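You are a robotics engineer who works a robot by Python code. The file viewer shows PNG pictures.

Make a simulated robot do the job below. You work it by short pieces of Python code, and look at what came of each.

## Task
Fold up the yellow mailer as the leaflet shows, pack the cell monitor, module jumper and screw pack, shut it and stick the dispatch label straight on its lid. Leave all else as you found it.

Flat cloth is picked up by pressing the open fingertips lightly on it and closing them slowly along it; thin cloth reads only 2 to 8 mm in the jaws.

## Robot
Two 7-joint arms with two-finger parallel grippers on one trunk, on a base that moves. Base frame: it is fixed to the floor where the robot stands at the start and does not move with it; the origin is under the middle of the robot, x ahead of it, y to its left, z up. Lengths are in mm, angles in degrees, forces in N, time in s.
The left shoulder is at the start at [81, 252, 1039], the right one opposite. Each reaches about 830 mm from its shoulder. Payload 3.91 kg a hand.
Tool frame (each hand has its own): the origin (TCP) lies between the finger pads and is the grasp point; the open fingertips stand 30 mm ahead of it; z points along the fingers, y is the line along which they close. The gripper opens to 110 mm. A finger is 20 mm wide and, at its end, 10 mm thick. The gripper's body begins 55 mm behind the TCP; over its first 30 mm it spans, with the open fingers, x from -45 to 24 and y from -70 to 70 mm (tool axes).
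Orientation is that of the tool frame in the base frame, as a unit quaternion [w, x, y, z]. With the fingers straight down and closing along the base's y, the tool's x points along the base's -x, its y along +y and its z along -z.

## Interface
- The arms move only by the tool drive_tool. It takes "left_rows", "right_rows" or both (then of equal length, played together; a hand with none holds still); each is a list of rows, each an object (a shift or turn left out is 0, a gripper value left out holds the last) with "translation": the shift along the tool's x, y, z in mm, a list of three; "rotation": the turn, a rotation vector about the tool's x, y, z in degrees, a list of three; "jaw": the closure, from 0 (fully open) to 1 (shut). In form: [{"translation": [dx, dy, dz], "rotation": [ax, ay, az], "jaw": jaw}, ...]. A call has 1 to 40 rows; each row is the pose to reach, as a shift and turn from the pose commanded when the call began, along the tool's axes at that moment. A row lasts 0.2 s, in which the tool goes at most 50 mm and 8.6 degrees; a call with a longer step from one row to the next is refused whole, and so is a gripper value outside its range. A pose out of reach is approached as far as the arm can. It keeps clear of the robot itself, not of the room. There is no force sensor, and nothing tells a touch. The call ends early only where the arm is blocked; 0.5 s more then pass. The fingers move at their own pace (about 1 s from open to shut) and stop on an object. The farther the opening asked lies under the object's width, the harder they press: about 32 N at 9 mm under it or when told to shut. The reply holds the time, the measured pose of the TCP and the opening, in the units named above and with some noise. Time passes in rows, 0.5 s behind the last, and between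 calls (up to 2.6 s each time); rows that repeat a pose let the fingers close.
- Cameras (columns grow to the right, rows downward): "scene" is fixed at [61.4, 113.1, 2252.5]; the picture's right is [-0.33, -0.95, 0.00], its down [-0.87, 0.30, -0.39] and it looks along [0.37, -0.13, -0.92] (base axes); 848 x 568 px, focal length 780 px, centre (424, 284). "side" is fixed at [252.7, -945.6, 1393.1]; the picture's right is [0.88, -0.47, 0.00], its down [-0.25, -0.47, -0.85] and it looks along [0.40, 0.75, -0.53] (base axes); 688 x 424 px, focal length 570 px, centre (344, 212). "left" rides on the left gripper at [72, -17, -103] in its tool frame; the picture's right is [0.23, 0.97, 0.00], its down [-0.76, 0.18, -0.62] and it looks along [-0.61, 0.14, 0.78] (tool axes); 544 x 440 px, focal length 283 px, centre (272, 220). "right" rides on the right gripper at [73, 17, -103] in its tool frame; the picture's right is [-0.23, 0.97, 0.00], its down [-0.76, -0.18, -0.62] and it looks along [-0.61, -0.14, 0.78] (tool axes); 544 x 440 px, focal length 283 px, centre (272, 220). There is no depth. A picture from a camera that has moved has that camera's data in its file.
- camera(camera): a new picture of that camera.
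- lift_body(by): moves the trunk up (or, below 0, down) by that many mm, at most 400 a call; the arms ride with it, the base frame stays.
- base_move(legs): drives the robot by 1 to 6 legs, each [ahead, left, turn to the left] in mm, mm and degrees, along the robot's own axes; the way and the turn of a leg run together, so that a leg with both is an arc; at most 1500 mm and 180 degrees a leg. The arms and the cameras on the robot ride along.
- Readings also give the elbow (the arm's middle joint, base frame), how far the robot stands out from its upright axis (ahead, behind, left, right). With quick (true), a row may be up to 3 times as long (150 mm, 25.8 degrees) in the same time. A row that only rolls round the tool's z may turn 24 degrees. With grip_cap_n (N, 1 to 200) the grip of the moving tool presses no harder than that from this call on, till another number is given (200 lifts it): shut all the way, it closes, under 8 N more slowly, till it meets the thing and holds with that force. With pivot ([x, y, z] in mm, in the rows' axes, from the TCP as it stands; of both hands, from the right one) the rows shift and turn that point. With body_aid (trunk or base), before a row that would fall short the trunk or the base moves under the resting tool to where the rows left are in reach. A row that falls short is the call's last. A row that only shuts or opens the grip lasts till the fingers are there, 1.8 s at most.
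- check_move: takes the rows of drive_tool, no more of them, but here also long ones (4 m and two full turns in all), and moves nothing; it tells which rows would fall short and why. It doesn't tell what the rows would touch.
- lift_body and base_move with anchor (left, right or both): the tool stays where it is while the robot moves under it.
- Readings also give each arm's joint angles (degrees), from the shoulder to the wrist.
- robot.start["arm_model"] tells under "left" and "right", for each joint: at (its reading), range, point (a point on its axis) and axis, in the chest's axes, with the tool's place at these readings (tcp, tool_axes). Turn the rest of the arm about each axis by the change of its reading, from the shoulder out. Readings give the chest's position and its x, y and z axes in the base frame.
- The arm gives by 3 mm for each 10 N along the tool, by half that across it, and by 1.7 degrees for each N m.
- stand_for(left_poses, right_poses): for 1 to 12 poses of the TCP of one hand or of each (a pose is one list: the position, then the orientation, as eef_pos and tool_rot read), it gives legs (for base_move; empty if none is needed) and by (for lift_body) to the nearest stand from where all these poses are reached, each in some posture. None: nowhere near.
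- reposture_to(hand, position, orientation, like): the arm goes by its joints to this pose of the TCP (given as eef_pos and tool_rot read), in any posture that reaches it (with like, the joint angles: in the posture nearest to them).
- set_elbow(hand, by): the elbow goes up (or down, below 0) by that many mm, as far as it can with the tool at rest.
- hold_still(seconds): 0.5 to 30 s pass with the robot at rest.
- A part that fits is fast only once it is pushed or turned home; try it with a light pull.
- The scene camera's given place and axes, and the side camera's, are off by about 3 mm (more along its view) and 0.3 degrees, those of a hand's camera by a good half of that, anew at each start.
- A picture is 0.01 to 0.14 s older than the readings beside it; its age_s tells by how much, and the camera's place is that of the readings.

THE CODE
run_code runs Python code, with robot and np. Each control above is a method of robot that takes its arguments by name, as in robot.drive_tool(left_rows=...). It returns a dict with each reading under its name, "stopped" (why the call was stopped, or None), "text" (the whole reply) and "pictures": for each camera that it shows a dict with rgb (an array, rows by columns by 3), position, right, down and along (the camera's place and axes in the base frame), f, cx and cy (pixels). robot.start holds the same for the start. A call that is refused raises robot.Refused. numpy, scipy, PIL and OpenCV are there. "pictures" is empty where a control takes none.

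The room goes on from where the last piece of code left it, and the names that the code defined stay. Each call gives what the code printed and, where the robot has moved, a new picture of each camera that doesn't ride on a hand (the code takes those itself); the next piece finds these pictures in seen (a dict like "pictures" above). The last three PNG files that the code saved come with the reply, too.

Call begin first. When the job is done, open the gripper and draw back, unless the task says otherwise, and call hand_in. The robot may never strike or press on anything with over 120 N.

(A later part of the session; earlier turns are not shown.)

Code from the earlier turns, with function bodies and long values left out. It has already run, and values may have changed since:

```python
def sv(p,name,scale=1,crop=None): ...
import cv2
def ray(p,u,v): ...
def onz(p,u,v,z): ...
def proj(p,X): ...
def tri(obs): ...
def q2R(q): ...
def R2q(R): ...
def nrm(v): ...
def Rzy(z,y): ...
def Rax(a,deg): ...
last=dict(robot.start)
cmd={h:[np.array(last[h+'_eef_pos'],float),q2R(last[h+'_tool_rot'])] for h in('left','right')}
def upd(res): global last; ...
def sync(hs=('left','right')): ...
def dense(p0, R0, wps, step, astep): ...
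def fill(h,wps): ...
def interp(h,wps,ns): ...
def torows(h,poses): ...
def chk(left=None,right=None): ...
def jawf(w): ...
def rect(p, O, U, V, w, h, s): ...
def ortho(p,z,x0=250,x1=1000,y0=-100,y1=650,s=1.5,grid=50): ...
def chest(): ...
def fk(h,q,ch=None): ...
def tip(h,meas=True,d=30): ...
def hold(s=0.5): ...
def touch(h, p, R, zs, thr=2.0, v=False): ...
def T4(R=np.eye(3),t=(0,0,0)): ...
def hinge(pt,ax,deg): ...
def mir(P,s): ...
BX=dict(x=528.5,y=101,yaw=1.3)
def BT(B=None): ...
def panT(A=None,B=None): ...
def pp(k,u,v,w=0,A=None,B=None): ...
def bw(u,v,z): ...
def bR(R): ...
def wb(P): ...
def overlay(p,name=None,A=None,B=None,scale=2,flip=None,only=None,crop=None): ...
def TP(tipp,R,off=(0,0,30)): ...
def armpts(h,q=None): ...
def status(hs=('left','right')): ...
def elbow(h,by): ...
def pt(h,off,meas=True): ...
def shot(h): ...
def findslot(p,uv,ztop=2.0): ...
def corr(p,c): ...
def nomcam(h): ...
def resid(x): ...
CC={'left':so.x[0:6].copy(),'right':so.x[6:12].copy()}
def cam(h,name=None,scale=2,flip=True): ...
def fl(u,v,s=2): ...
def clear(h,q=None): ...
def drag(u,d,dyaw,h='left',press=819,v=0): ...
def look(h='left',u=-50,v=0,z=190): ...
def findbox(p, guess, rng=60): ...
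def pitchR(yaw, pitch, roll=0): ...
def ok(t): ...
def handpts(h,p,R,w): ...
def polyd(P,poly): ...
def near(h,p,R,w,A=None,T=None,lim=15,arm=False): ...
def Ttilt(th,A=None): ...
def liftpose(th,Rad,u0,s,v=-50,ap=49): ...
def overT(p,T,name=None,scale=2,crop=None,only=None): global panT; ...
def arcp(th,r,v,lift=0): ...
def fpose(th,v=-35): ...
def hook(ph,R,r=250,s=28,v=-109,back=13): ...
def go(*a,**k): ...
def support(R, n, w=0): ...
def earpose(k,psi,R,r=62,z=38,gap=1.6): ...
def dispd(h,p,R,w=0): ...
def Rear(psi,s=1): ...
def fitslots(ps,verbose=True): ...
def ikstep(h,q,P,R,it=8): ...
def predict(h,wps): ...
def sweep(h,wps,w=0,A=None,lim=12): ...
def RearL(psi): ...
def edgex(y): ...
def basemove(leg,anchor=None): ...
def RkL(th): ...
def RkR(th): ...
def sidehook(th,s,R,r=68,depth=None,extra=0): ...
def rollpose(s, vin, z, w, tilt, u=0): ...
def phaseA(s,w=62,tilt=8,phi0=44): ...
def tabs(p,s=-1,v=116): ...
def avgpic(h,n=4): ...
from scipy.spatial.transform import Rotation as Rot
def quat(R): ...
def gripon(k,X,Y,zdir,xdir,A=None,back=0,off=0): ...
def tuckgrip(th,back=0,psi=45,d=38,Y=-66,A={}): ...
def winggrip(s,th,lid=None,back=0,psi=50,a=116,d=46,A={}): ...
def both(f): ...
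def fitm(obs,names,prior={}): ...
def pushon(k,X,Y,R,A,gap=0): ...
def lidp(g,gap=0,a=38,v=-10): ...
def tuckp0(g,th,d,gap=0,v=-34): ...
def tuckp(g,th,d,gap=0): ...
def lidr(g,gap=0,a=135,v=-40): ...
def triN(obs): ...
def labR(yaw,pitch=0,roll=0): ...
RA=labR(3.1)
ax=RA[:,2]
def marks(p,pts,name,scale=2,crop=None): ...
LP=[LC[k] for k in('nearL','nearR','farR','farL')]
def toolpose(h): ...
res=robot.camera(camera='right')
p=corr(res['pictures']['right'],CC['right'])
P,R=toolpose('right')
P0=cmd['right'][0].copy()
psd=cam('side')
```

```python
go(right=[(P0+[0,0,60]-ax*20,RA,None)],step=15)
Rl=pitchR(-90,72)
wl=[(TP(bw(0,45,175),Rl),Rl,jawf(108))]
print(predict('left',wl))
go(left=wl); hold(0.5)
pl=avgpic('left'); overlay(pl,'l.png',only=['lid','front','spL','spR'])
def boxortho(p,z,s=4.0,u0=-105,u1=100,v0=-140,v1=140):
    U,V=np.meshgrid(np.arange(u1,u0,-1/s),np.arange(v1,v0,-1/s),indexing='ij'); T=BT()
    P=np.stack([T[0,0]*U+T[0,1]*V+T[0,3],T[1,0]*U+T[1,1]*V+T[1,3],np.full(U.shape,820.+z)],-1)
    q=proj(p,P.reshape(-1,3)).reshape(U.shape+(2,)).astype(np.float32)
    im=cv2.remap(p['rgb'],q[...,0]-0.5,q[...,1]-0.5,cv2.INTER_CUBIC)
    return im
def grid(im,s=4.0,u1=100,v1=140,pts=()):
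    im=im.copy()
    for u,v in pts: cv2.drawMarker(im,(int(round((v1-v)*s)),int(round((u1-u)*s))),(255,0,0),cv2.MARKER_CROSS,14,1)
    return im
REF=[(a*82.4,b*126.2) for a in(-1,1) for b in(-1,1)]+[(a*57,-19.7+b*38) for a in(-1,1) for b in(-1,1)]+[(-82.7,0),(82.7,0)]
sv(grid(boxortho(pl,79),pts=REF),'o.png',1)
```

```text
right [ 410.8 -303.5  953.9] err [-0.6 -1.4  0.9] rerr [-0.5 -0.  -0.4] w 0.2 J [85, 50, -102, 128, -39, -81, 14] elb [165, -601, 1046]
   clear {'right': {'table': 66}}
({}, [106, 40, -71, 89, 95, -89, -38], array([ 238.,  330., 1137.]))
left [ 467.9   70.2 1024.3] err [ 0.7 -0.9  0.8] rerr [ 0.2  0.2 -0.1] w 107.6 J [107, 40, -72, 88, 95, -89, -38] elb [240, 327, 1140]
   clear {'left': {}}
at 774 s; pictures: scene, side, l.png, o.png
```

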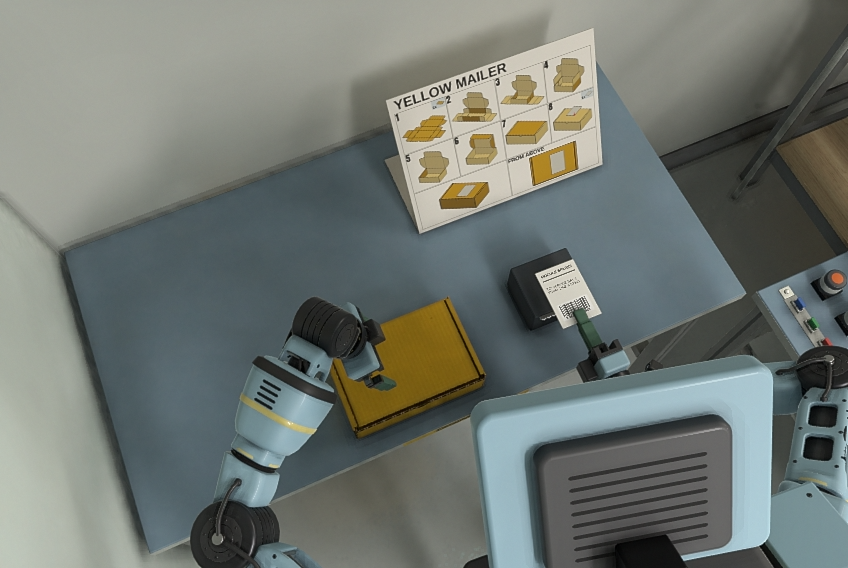

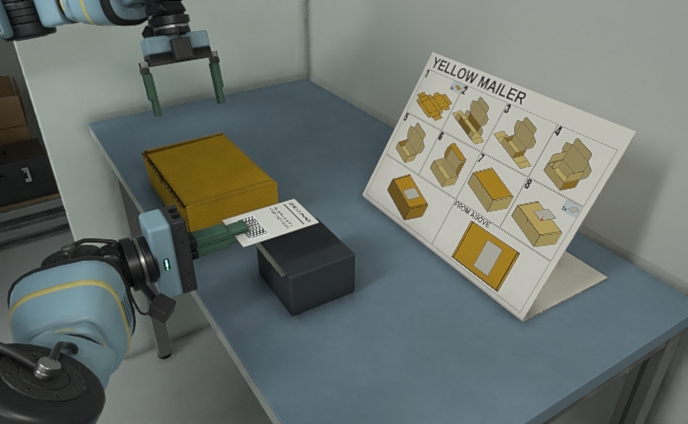

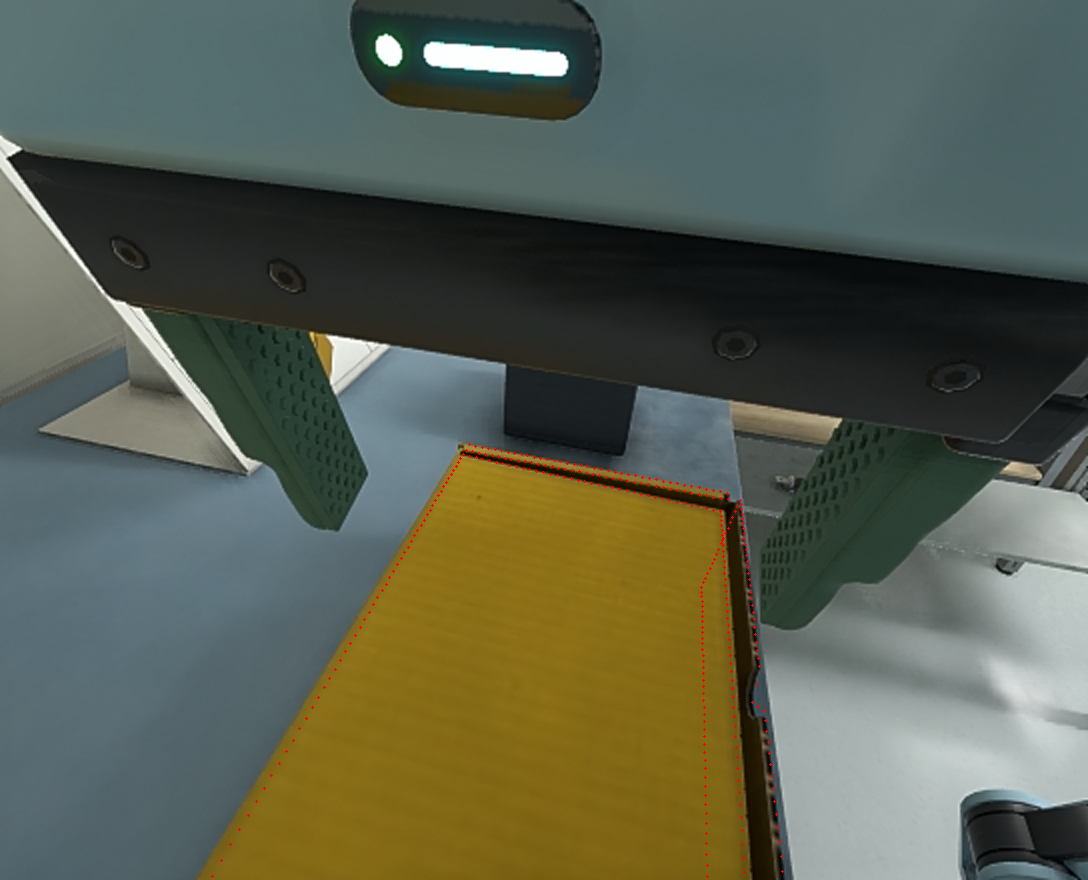

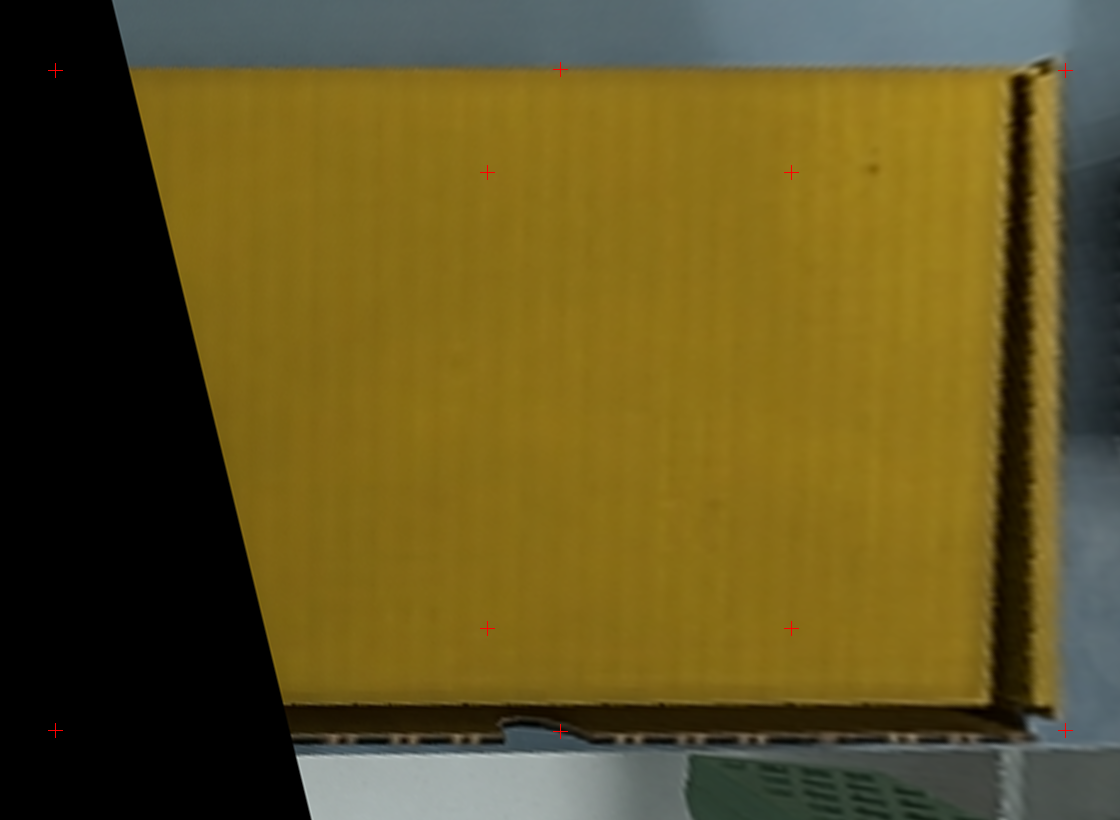

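```python
Rl2=pitchR(0,88)
wl=[(TP(bw(-35,0,185),Rl2),Rl2,jawf(108))]
print(predict('left',wl),chk(left=wl))
go(left=wl); hold(0.5)
pl2=avgpic('left')
sv(grid(boxortho(pl2,79),pts=REF),'o.png',1)
```

```text
({}, [113, 29, -79, 93, 88, -100, 68], array([ 271.,  273., 1167.])) every row is in reach
left [ 433.3   12.5 1035. ] err [-1.6 -2.   0. ] rerr [ 0.2 -0.1  0.1] w 107.6 J [113, 29, -78, 94, 88, -101, 69] elb [271, 271, 1164]
   clear {'left': {}}
at 777 s; pictures: scene, side, o.png
```

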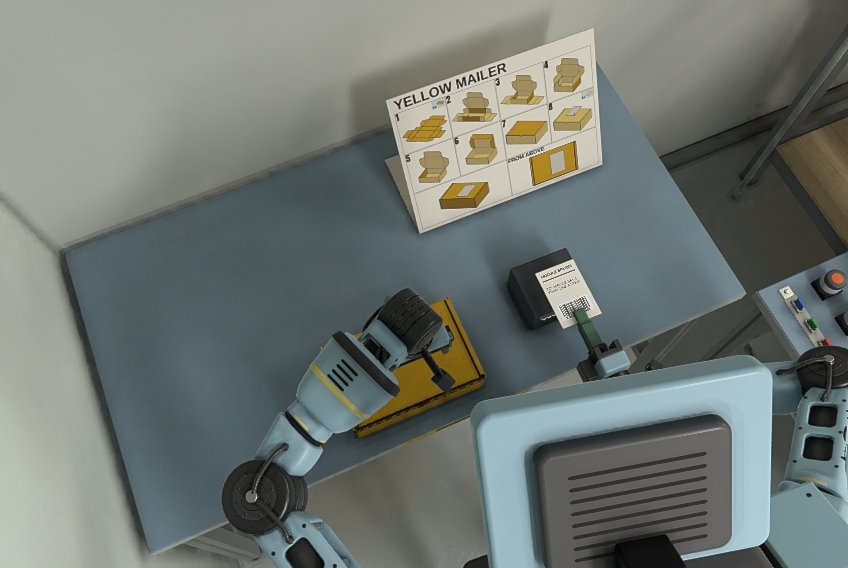

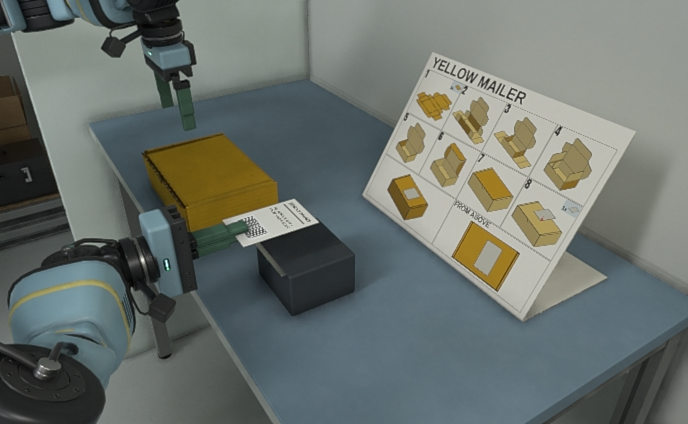

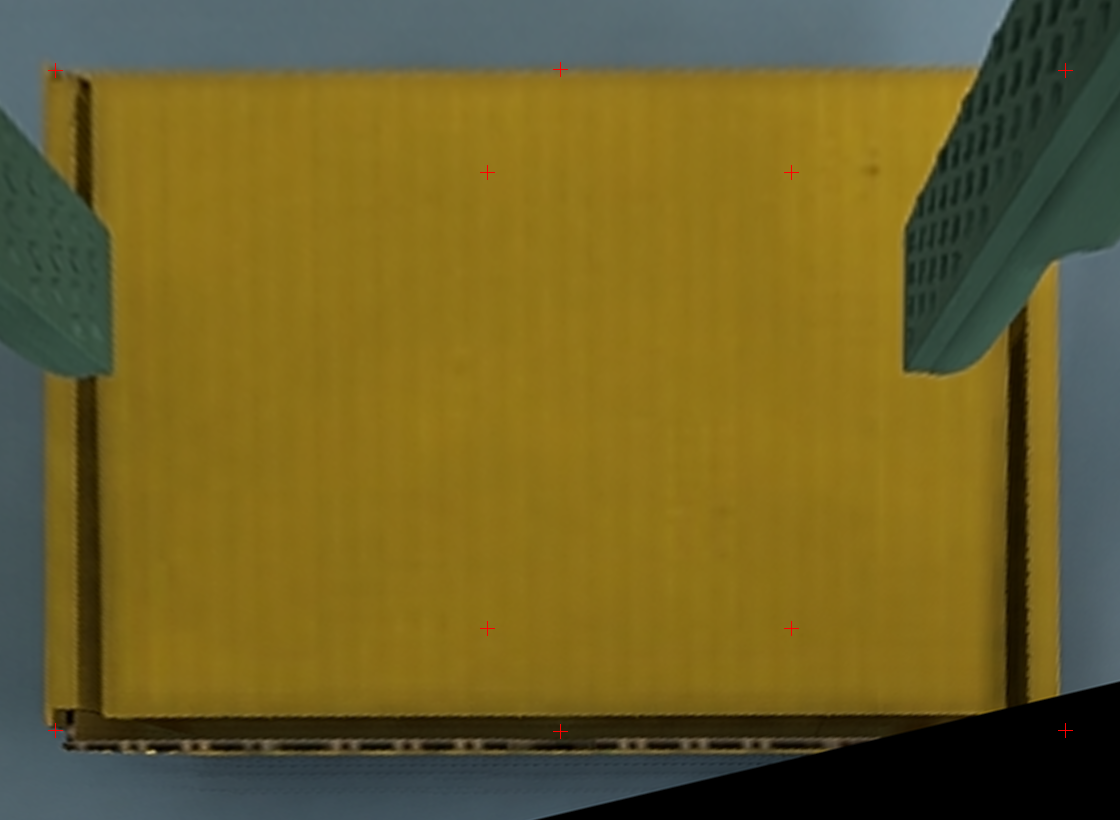

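```python
c=bw(0,2.0,0); BX.update(x=c[0],y=c[1],yaw=BX['yaw']+0.2); print(BX)
FAR=np.array([-0.7,0,123.9])
def labpose(dz=0,du=0,dv=0,dyaw=0,pitch=9):
    R=labR(BX['yaw']-0.3+dyaw,pitch); return (bw(58.5+du,-19.7+dv,79+dz)-R@FAR,R,1.0)
Rl2=pitchR(0,88)
wl=[(TP(bw(-15,-20,200),Rl2),Rl2,jawf(108))]
go(left=wl)
wr=[(P0+[-20,60,65],RA,1.0),labpose(45,-10),labpose(10)]
print(sweep('right',wr,0,lim=20),predict('right',wr),chk(right=wr))
go(right=wr[:2],step=25); go(right=wr[2:],step=10); hold(0.7)
pl=avgpic('left'); sv(np.ascontiguousarray(pl['rgb'][::-1,::-1]),'l.png',2)
def labplane(p,s=6):
    res=robot.camera(camera='right'); upd(res); P,R=toolpose('right')
    Z,X=np.meshgrid(np.arange(135,0,-1/s),np.arange(-50,50,1/s),indexing='ij')
    W=P+np.stack([X,0*X,Z],-1)@R.T
    q=proj(p,W.reshape(-1,3)).reshape(Z.shape+(2,)).astype(np.float32)
    im=cv2.remap(p['rgb'],q[...,0]-0.5,q[...,1]-0.5,cv2.INTER_CUBIC)
    for z in(9.9,123.9):
        for x in(-38.7,37.3): cv2.drawMarker(im,(int((x+50)*s),int((135-z)*s)),(255,0,0),cv2.MARKER_CROSS,14,1)
    return im
sv(labplane(pl),'o.png',1)
P,R=toolpose('right'); print([wb(P+R@np.array([x,0,z])).round(1) for z in(9.9,123.9) for x in(-38.7,37.3)])
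```

```text
{'x': np.float64(470.7507673288249), 'y': np.float64(18.94836125015108), 'yaw': np.float64(4.070589638374878), 'z': 821.5}
left [ 453.4   -3.  1049.6] err [-2.8 -0.9 -0.4] rerr [-0.1 -0.1 -0.2] w 107.6 J [115, 24, -78, 86, 88, -102, 66] elb [282, 248, 1175]
   clear {'left': {}}
{'fing-front': 17, 'fing-lid': 19} ({'table': 48}, [81, -2, -95, 95, -24, -94, 2], array([ 240., -325.,  980.])) every row is in reach
right [400.   -4.  964.5] err [1.5 2.  1.1] rerr [-0.4  0.1 -0.2] w 0.2 J [83, -2, -93, 99, -22, -98, -2] elb [244, -324, 994]
   clear {'right': {}}
right [410.6  -4.7 926.7] err [ 2.2  0.6 -1.7] rerr [-0.4  0.1 -0.2] w 0.2 J [80, -2, -95, 94, -24, -94, 1] elb [243, -325, 980]
   clear {'right': {'table': 47}}
[array([-51.9,  19.3, 105.3]), array([-52.3, -56.7, 105.7]), array([60.7, 18.6, 87.2]), array([ 60.2, -57.4,  87.6])]
at 783 s; pictures: scene, side, l.png, o.png
```

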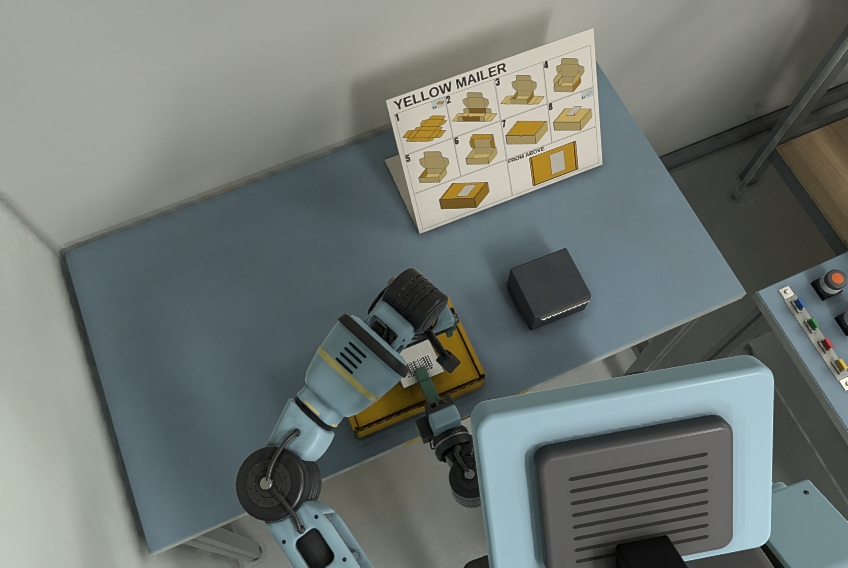

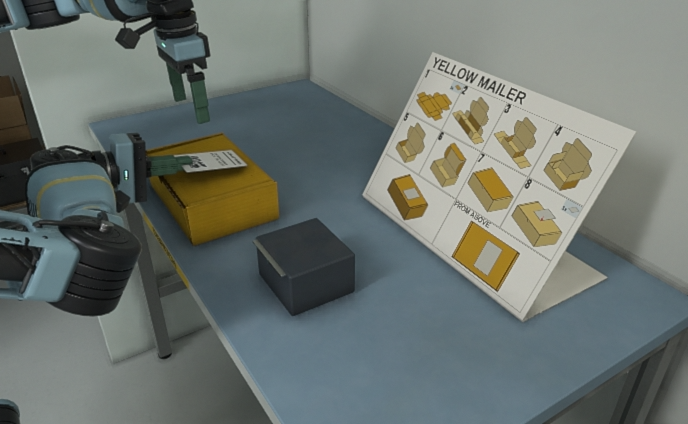

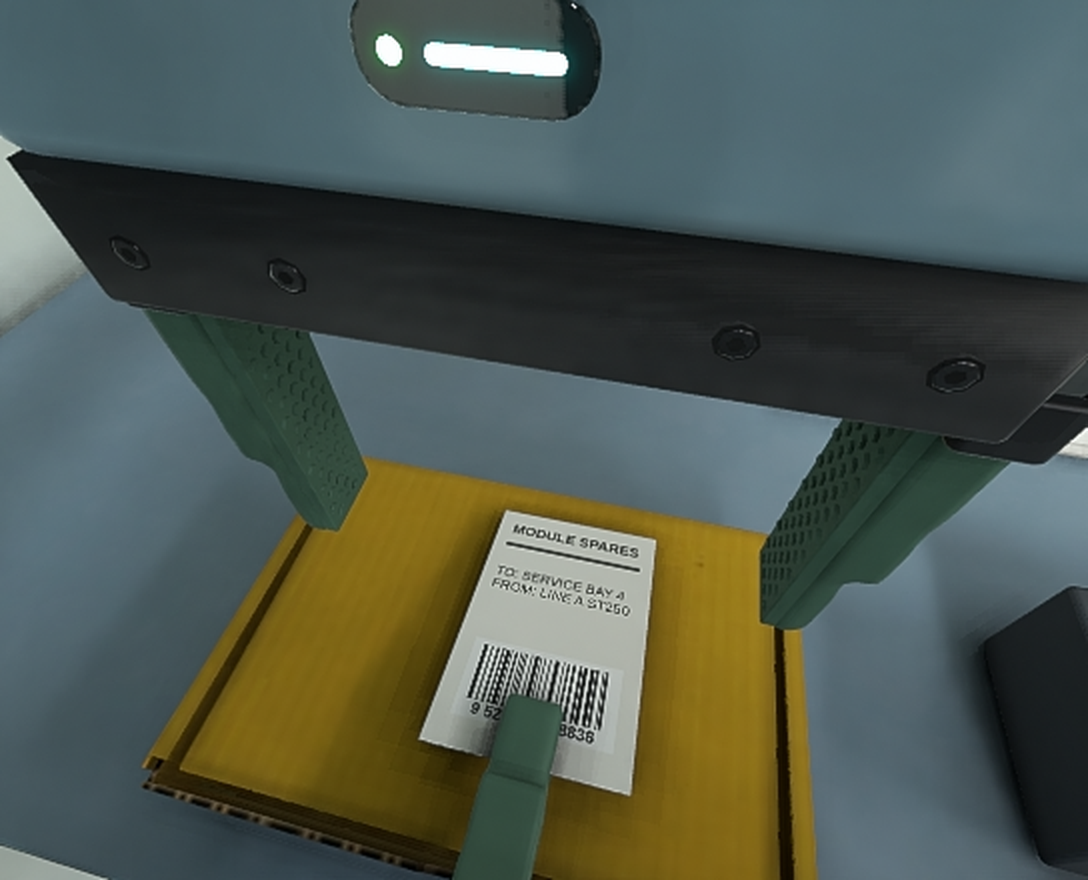

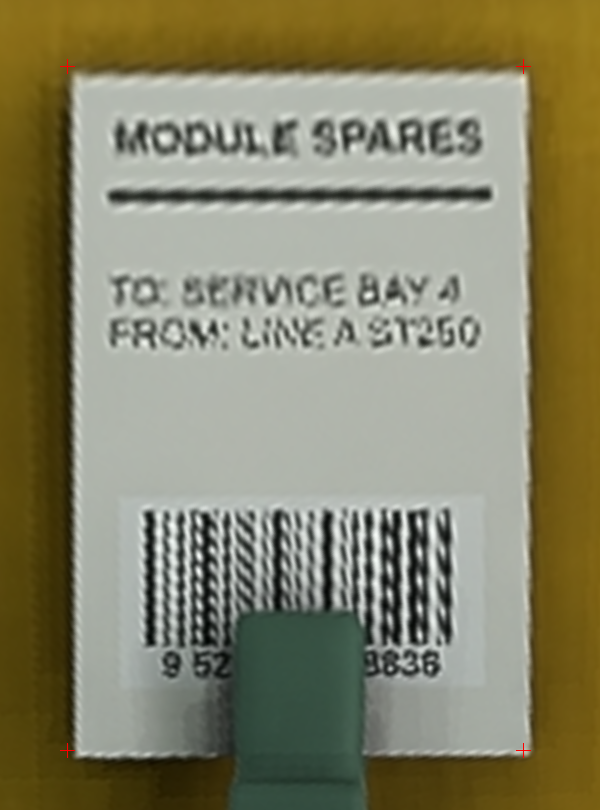

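```python
go(right=[labpose(4,-1,0.9,0.25),labpose(0.8,-1,0.9,0.25)],step=3); hold(0.7)
P,R=toolpose('right'); print([wb(P+R@np.array([x,0,z])).round(1) for z in(8.9,122.9) for x in(-37.5,38.5)])
Rp=pitchR(0,85)
wl=[(TP(bw(45,-19.7,130),Rp),Rp,jawf(40)),(TP(bw(51,-19.7,95),Rp),Rp,jawf(40))]
print(predict('left',wl),chk(left=wl))
go(left=wl,step=20); hold(0.7)
pl=avgpic('left'); sv(np.ascontiguousarray(pl['rgb'][::-1,::-1]),'l.png',2); pr=cam('right','r.png')
sv(labplane(pl),'o.png',1)
P,R=toolpose('right'); print([wb(P+R@np.array([x,0,z])).round(1) for z in(8.9,122.9) for x in(-37.5,38.5)]); print(wb(tip('left')))
```

```text
right [409.   -5.9 919.3] err [ 1.6 -0.9  0.1] rerr [-0.3  0.1 -0.3] w 0.2 J [80, -2, -96, 93, -25, -93, 2] elb [238, -324, 976]
   clear {'right': {'table': 39}}
[array([-54.3,  17. ,  97.5]), array([-54.8, -59. ,  97.9]), array([58.2, 16.2, 79.5]), array([ 57.8, -59.8,  79.9])]
({}, [107, 19, -83, 71, 78, -89, 55], array([ 287.,  221., 1129.])) every row is in reach
left [518.6   0.7 944. ] err [-1.8 -2.  -0.9] rerr [ 0.2 -0.  -0. ] w 39.6 J [107, 20, -84, 71, 78, -89, 55] elb [286, 220, 1129]
   clear {'left': {}}
[array([-54.3,  16.9,  97.5]), array([-54.9, -59.1,  97.9]), array([58.3, 16. , 79.6]), array([ 57.7, -60. ,  80.1])]
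[ 49.1 -21.3  94.5]
at 788 s; pictures: scene, side, l.png, r.png, o.png
```

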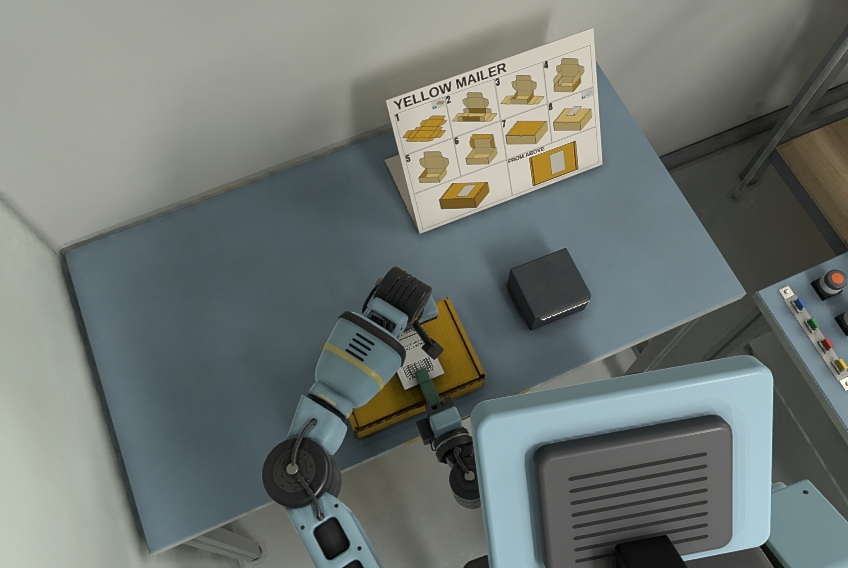

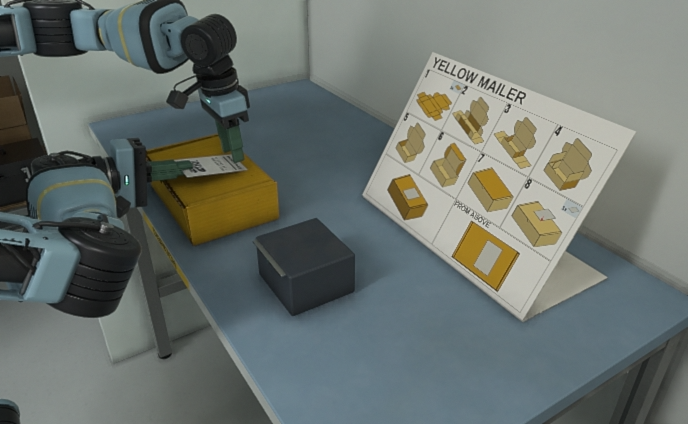

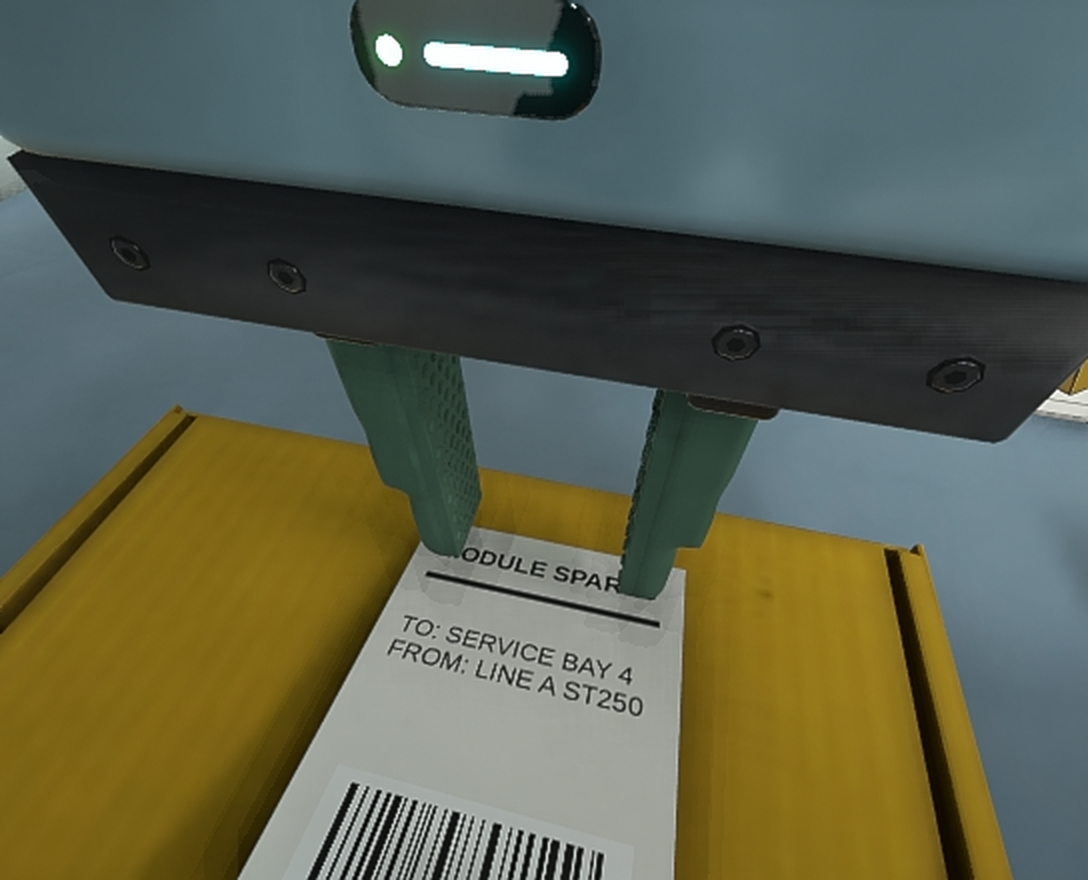

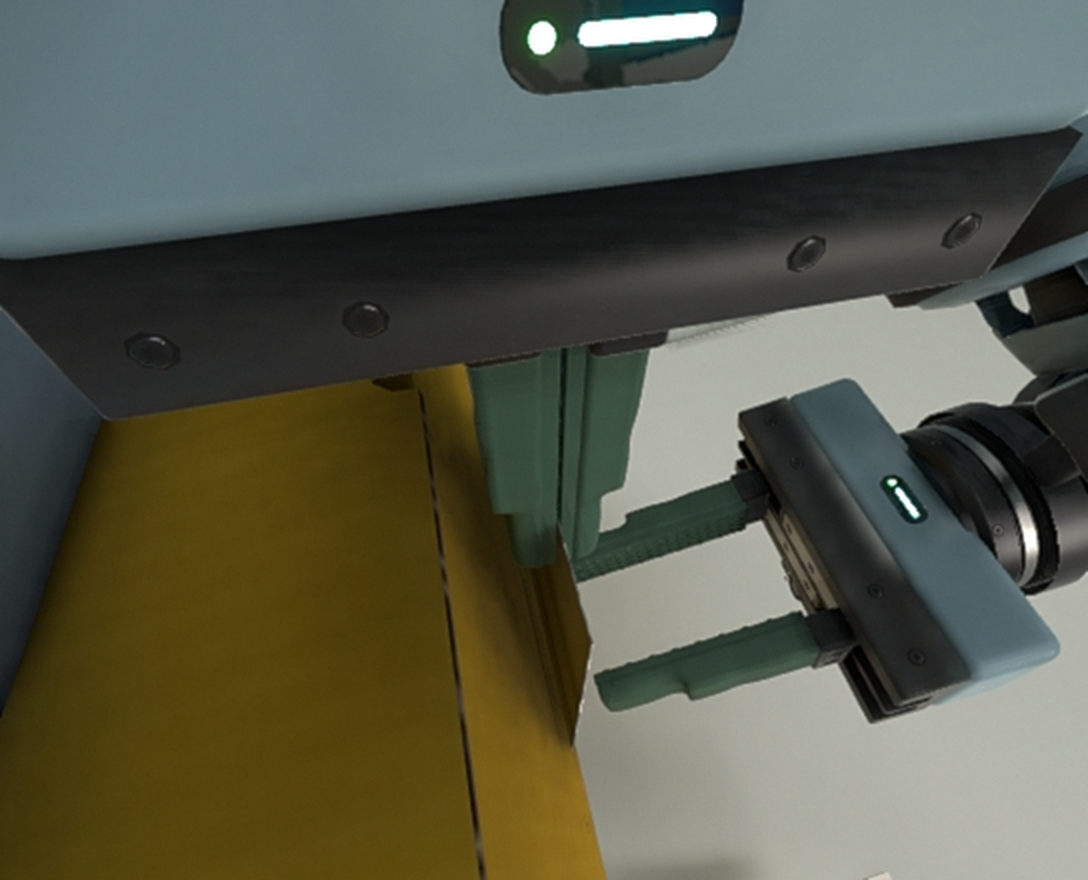

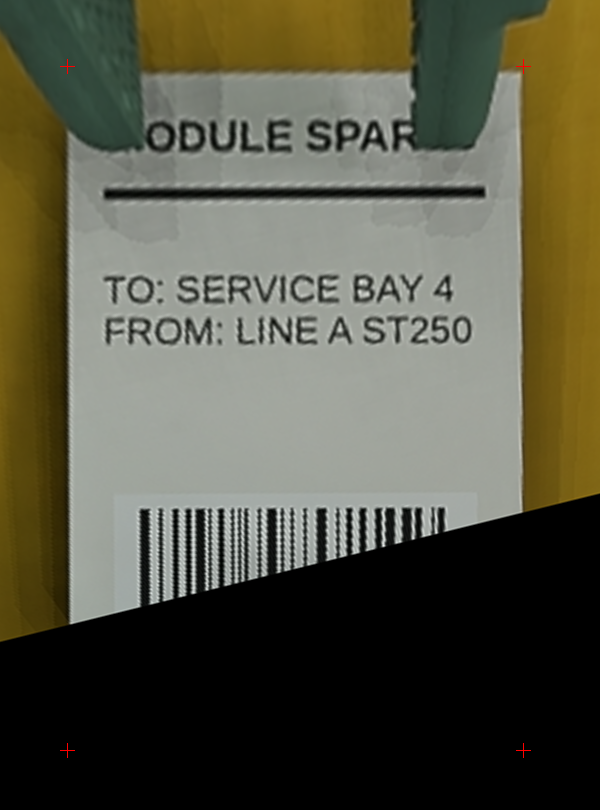

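```python
REF=[(a*82.4,b*126.2) for a in(-1,1) for b in(-1,1)]+[(1.5+a*57,-19.7+b*38) for a in(-1,1) for b in(-1,1)]+[(82.4,0),(82.4,100),(82.4,-100)]
sv(grid(boxortho(pl,79.5),pts=REF),'o.png',1)
```

```text
at 788 s; pictures: o.png
```

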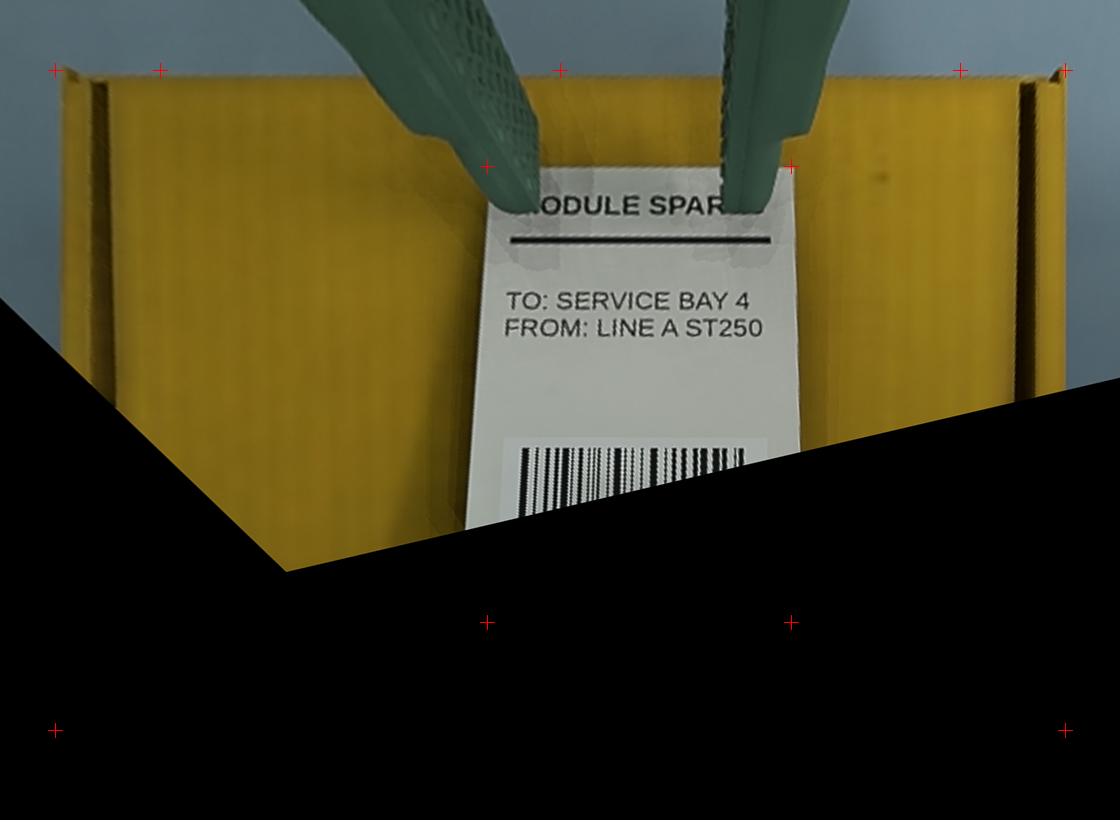

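```python
status()
import inspect
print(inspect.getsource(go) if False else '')
for h in ('left','right'):
    print(h, wb(tip(h)), cmd[h])
pl=cam('left','l.png'); pr=cam('right','r.png')
```

```text
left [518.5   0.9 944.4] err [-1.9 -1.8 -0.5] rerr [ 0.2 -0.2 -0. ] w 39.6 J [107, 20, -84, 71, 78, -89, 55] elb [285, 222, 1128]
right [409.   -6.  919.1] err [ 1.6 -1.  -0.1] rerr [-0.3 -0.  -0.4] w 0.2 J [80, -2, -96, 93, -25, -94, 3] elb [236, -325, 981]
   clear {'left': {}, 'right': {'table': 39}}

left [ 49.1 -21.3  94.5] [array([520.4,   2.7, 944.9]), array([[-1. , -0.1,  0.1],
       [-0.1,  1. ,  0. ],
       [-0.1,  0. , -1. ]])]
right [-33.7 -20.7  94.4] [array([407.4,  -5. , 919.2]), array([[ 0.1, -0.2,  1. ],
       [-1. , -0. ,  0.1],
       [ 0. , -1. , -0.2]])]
at 788 s; pictures: l.png, r.png
```

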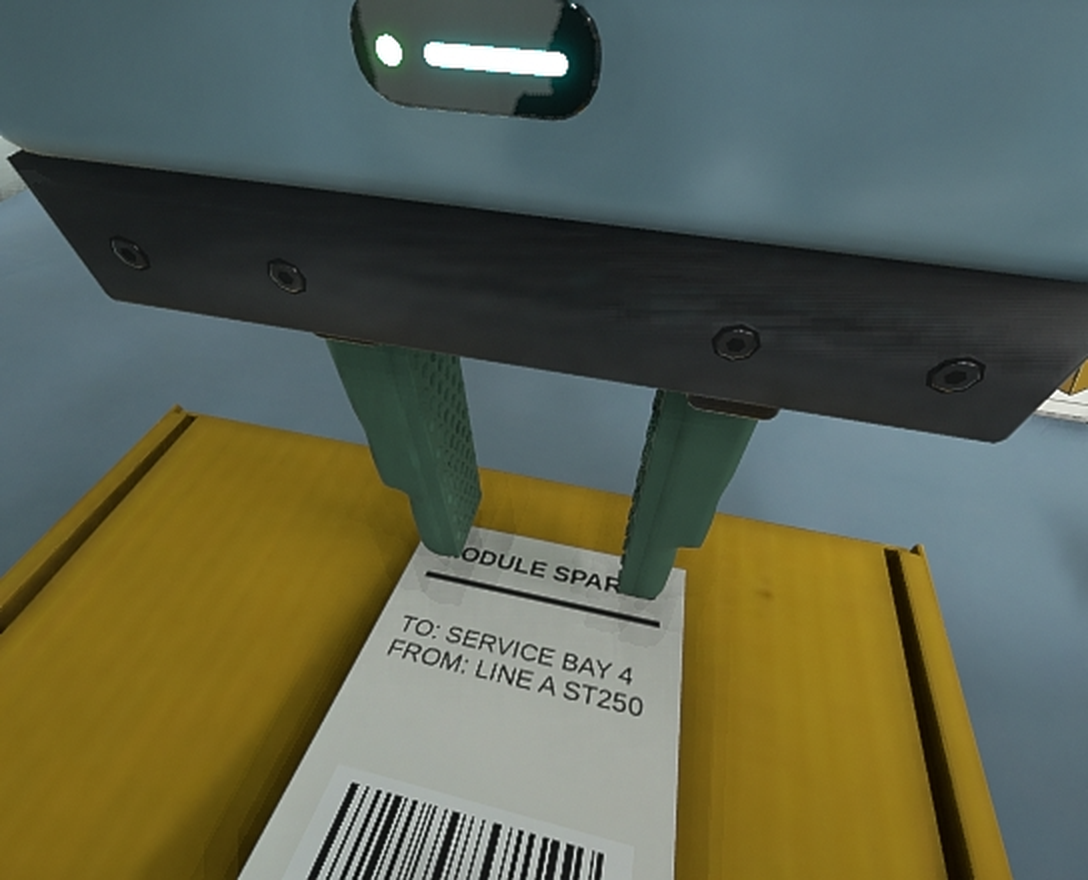

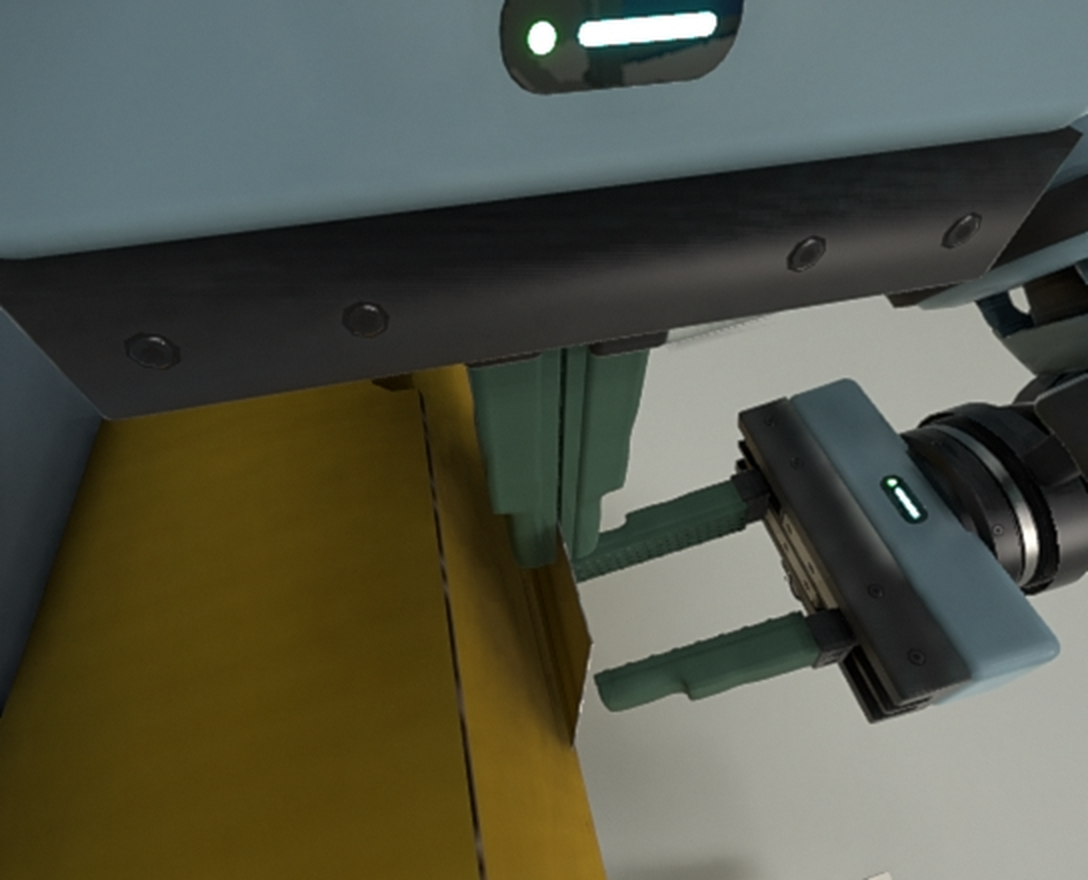

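```python
Rp=bR(pitchR(0,85)) if False else cmd['left'][1].copy()
print(Rp)
print(wb(cmd['left'][0]+Rp[:,2]*30))
for z in (86,82,79):
    go(left=[(TP(bw(52,-19,z),Rp),Rp,None)],step=5)
    print(z, wb(tip('left')), wb(tip('right')))
status()
pl=cam('left','l.png'); pr=cam('right','r.png')
```

```text
[[-1.  -0.1  0.1]
 [-0.1  1.   0. ]
 [-0.1  0.  -1. ]]
[ 51.  -19.7  95. ]
left [519.3   2.9 935.9] err [-2.1 -0.6  0. ] rerr [ 0.2 -0.2 -0. ] w 39.6 J [106, 19, -84, 71, 78, -88, 55] elb [286, 223, 1125]
   clear {'left': {}}
86 [ 50.  -19.4  86. ] [-33.7 -20.7  94.5]
left [518.9   2.2 933.3] err [-2.5 -1.3  1.4] rerr [ 0.2 -0.2 -0. ] w 39.3 J [106, 19, -84, 70, 78, -88, 55] elb [286, 223, 1125]
   clear {'left': {}}
82 [ 49.5 -20.   83.4] [-33.7 -20.7  94.4]
left [518.9   2.2 933.1] err [-2.5 -1.3  4.2] rerr [ 0.2 -0.2 -0. ] w 39.3 J [106, 19, -84, 70, 78, -88, 55] elb [288, 220, 1123]
   clear {'left': {}}
79 [ 49.5 -20.   83.2] [-33.7 -20.8  94.3]
left [518.9   2.2 933.1] err [-2.5 -1.3  4.2] rerr [ 0.2 -0.2 -0. ] w 39.3 J [106, 19, -84, 70, 78, -88, 55] elb [288, 220, 1123]
right [409.   -6.1 919. ] err [ 1.6 -1.1 -0.2] rerr [-0.3  0.1 -0.3] w 0.2 J [80, -2, -96, 93, -25, -93, 3] elb [236, -325, 981]
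   clear {'left': {}, 'right': {'table': 38}}
at 789 s; pictures: scene, side, l.png, r.png
```

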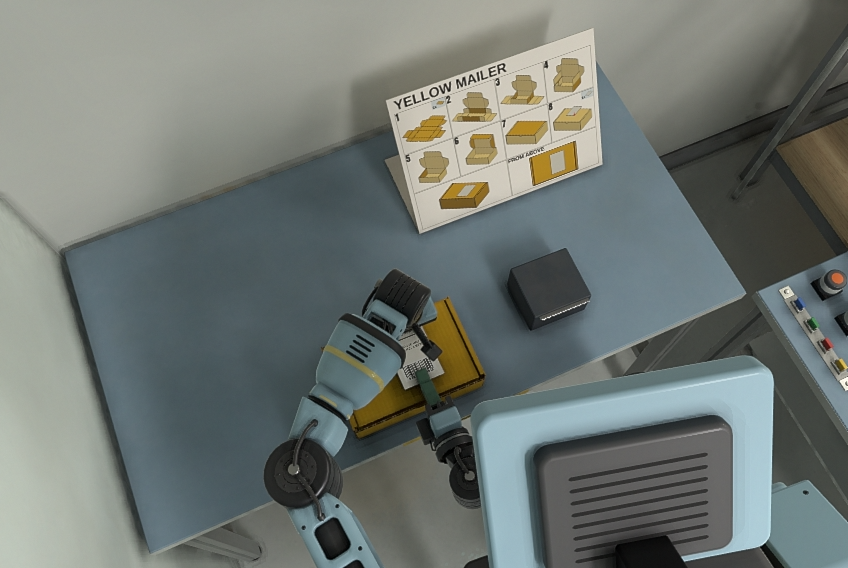

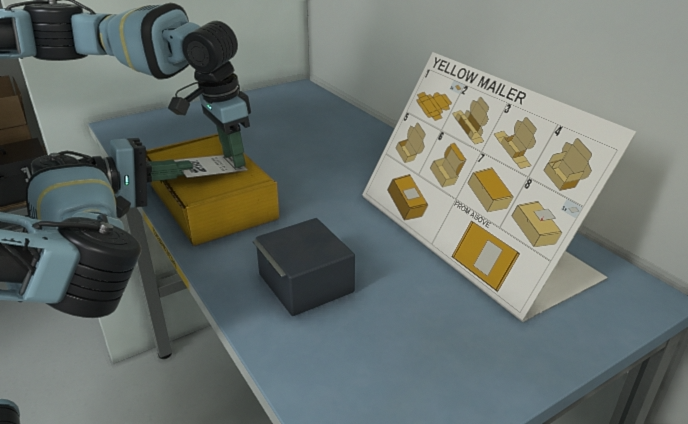

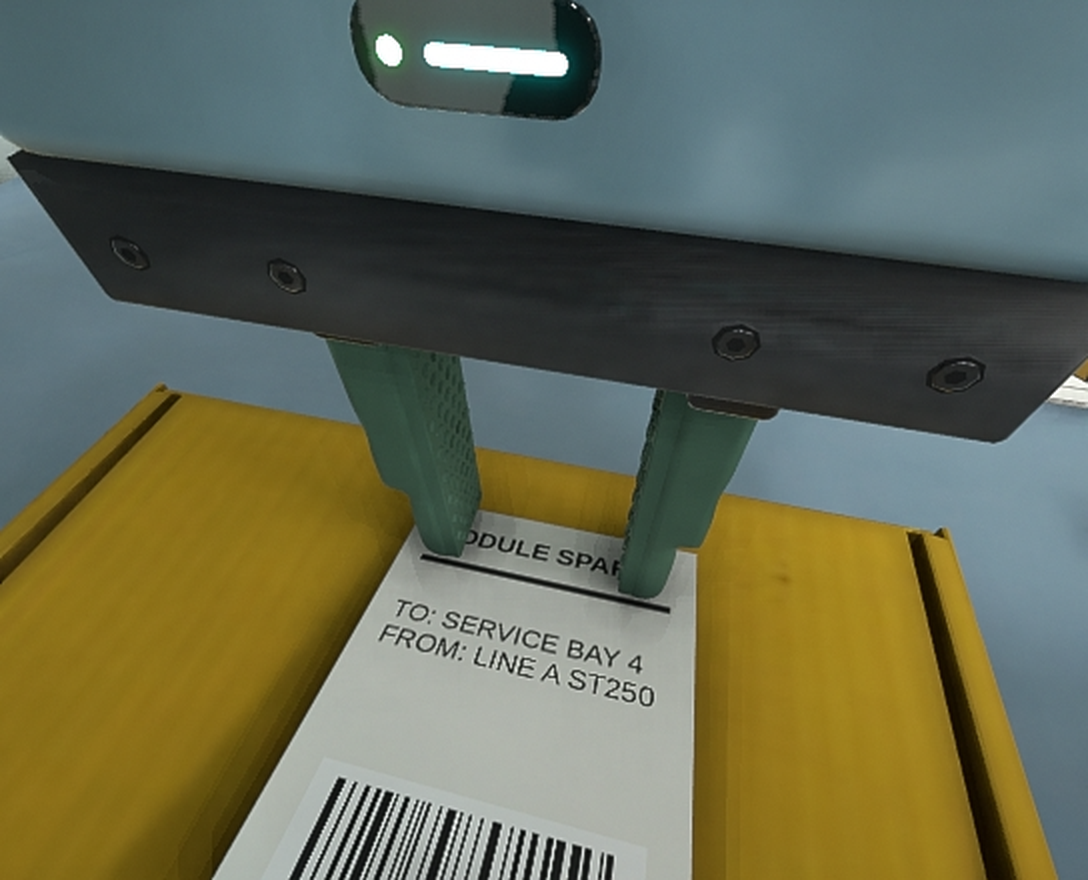

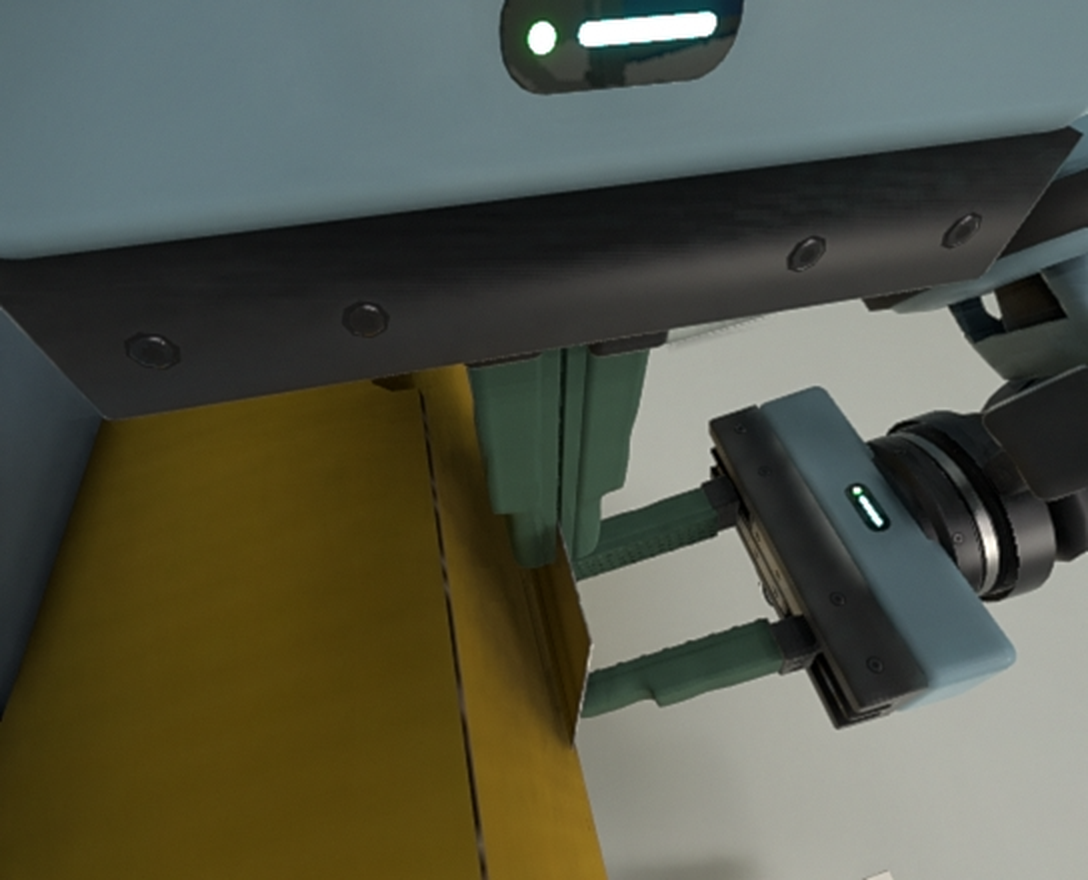

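```python
Pr,Rr=cmd['right'][0].copy(),cmd['right'][1].copy()
go(right=[(Pr,Rr,jawf(7))])
hold(0.6)
status()
pr=cam('right','r0.png')
U=(bw(1,0,0)-bw(0,0,0))
go(right=[(Pr-U*12,Rr,None)],step=3)
print(wb(tip('left')), wb(tip('right')))
pl=cam('left','l.png'); pr=cam('right','r.png')
```

```text
right [410.   -6.9 918.8] err [ 2.6 -1.9 -0.4] rerr [-0.3  0.1 -0.3] w 8.5 J [80, -2, -96, 93, -25, -94, 3] elb [239, -326, 978]
   clear {'right': {'table': 38}}
left [519.4   4.1 932.5] err [-2.   0.6  3.6] rerr [ 0.2 -0.2 -0. ] w 39.3 J [106, 19, -84, 70, 78, -88, 55] elb [288, 220, 1123]
right [410.  -7. 919.] err [ 2.6 -2.  -0.2] rerr [-0.3  0.1 -0.3] w 8.5 J [80, -2, -96, 93, -25, -94, 3] elb [239, -326, 978]
   clear {'left': {}, 'right': {'table': 38}}
right [397.8  -6.4 918.9] err [ 2.4 -0.5 -0.3] rerr [-0.3  0.1 -0.3] w 8.5 J [80, -2, -97, 95, -25, -95, 2] elb [236, -325, 972]
   clear {'right': {'table': 42}}
[ 50.3 -18.2  82.4] [-44.9 -20.3  94.2]
at 791 s; pictures: scene, side, r0.png, l.png, r.png
```

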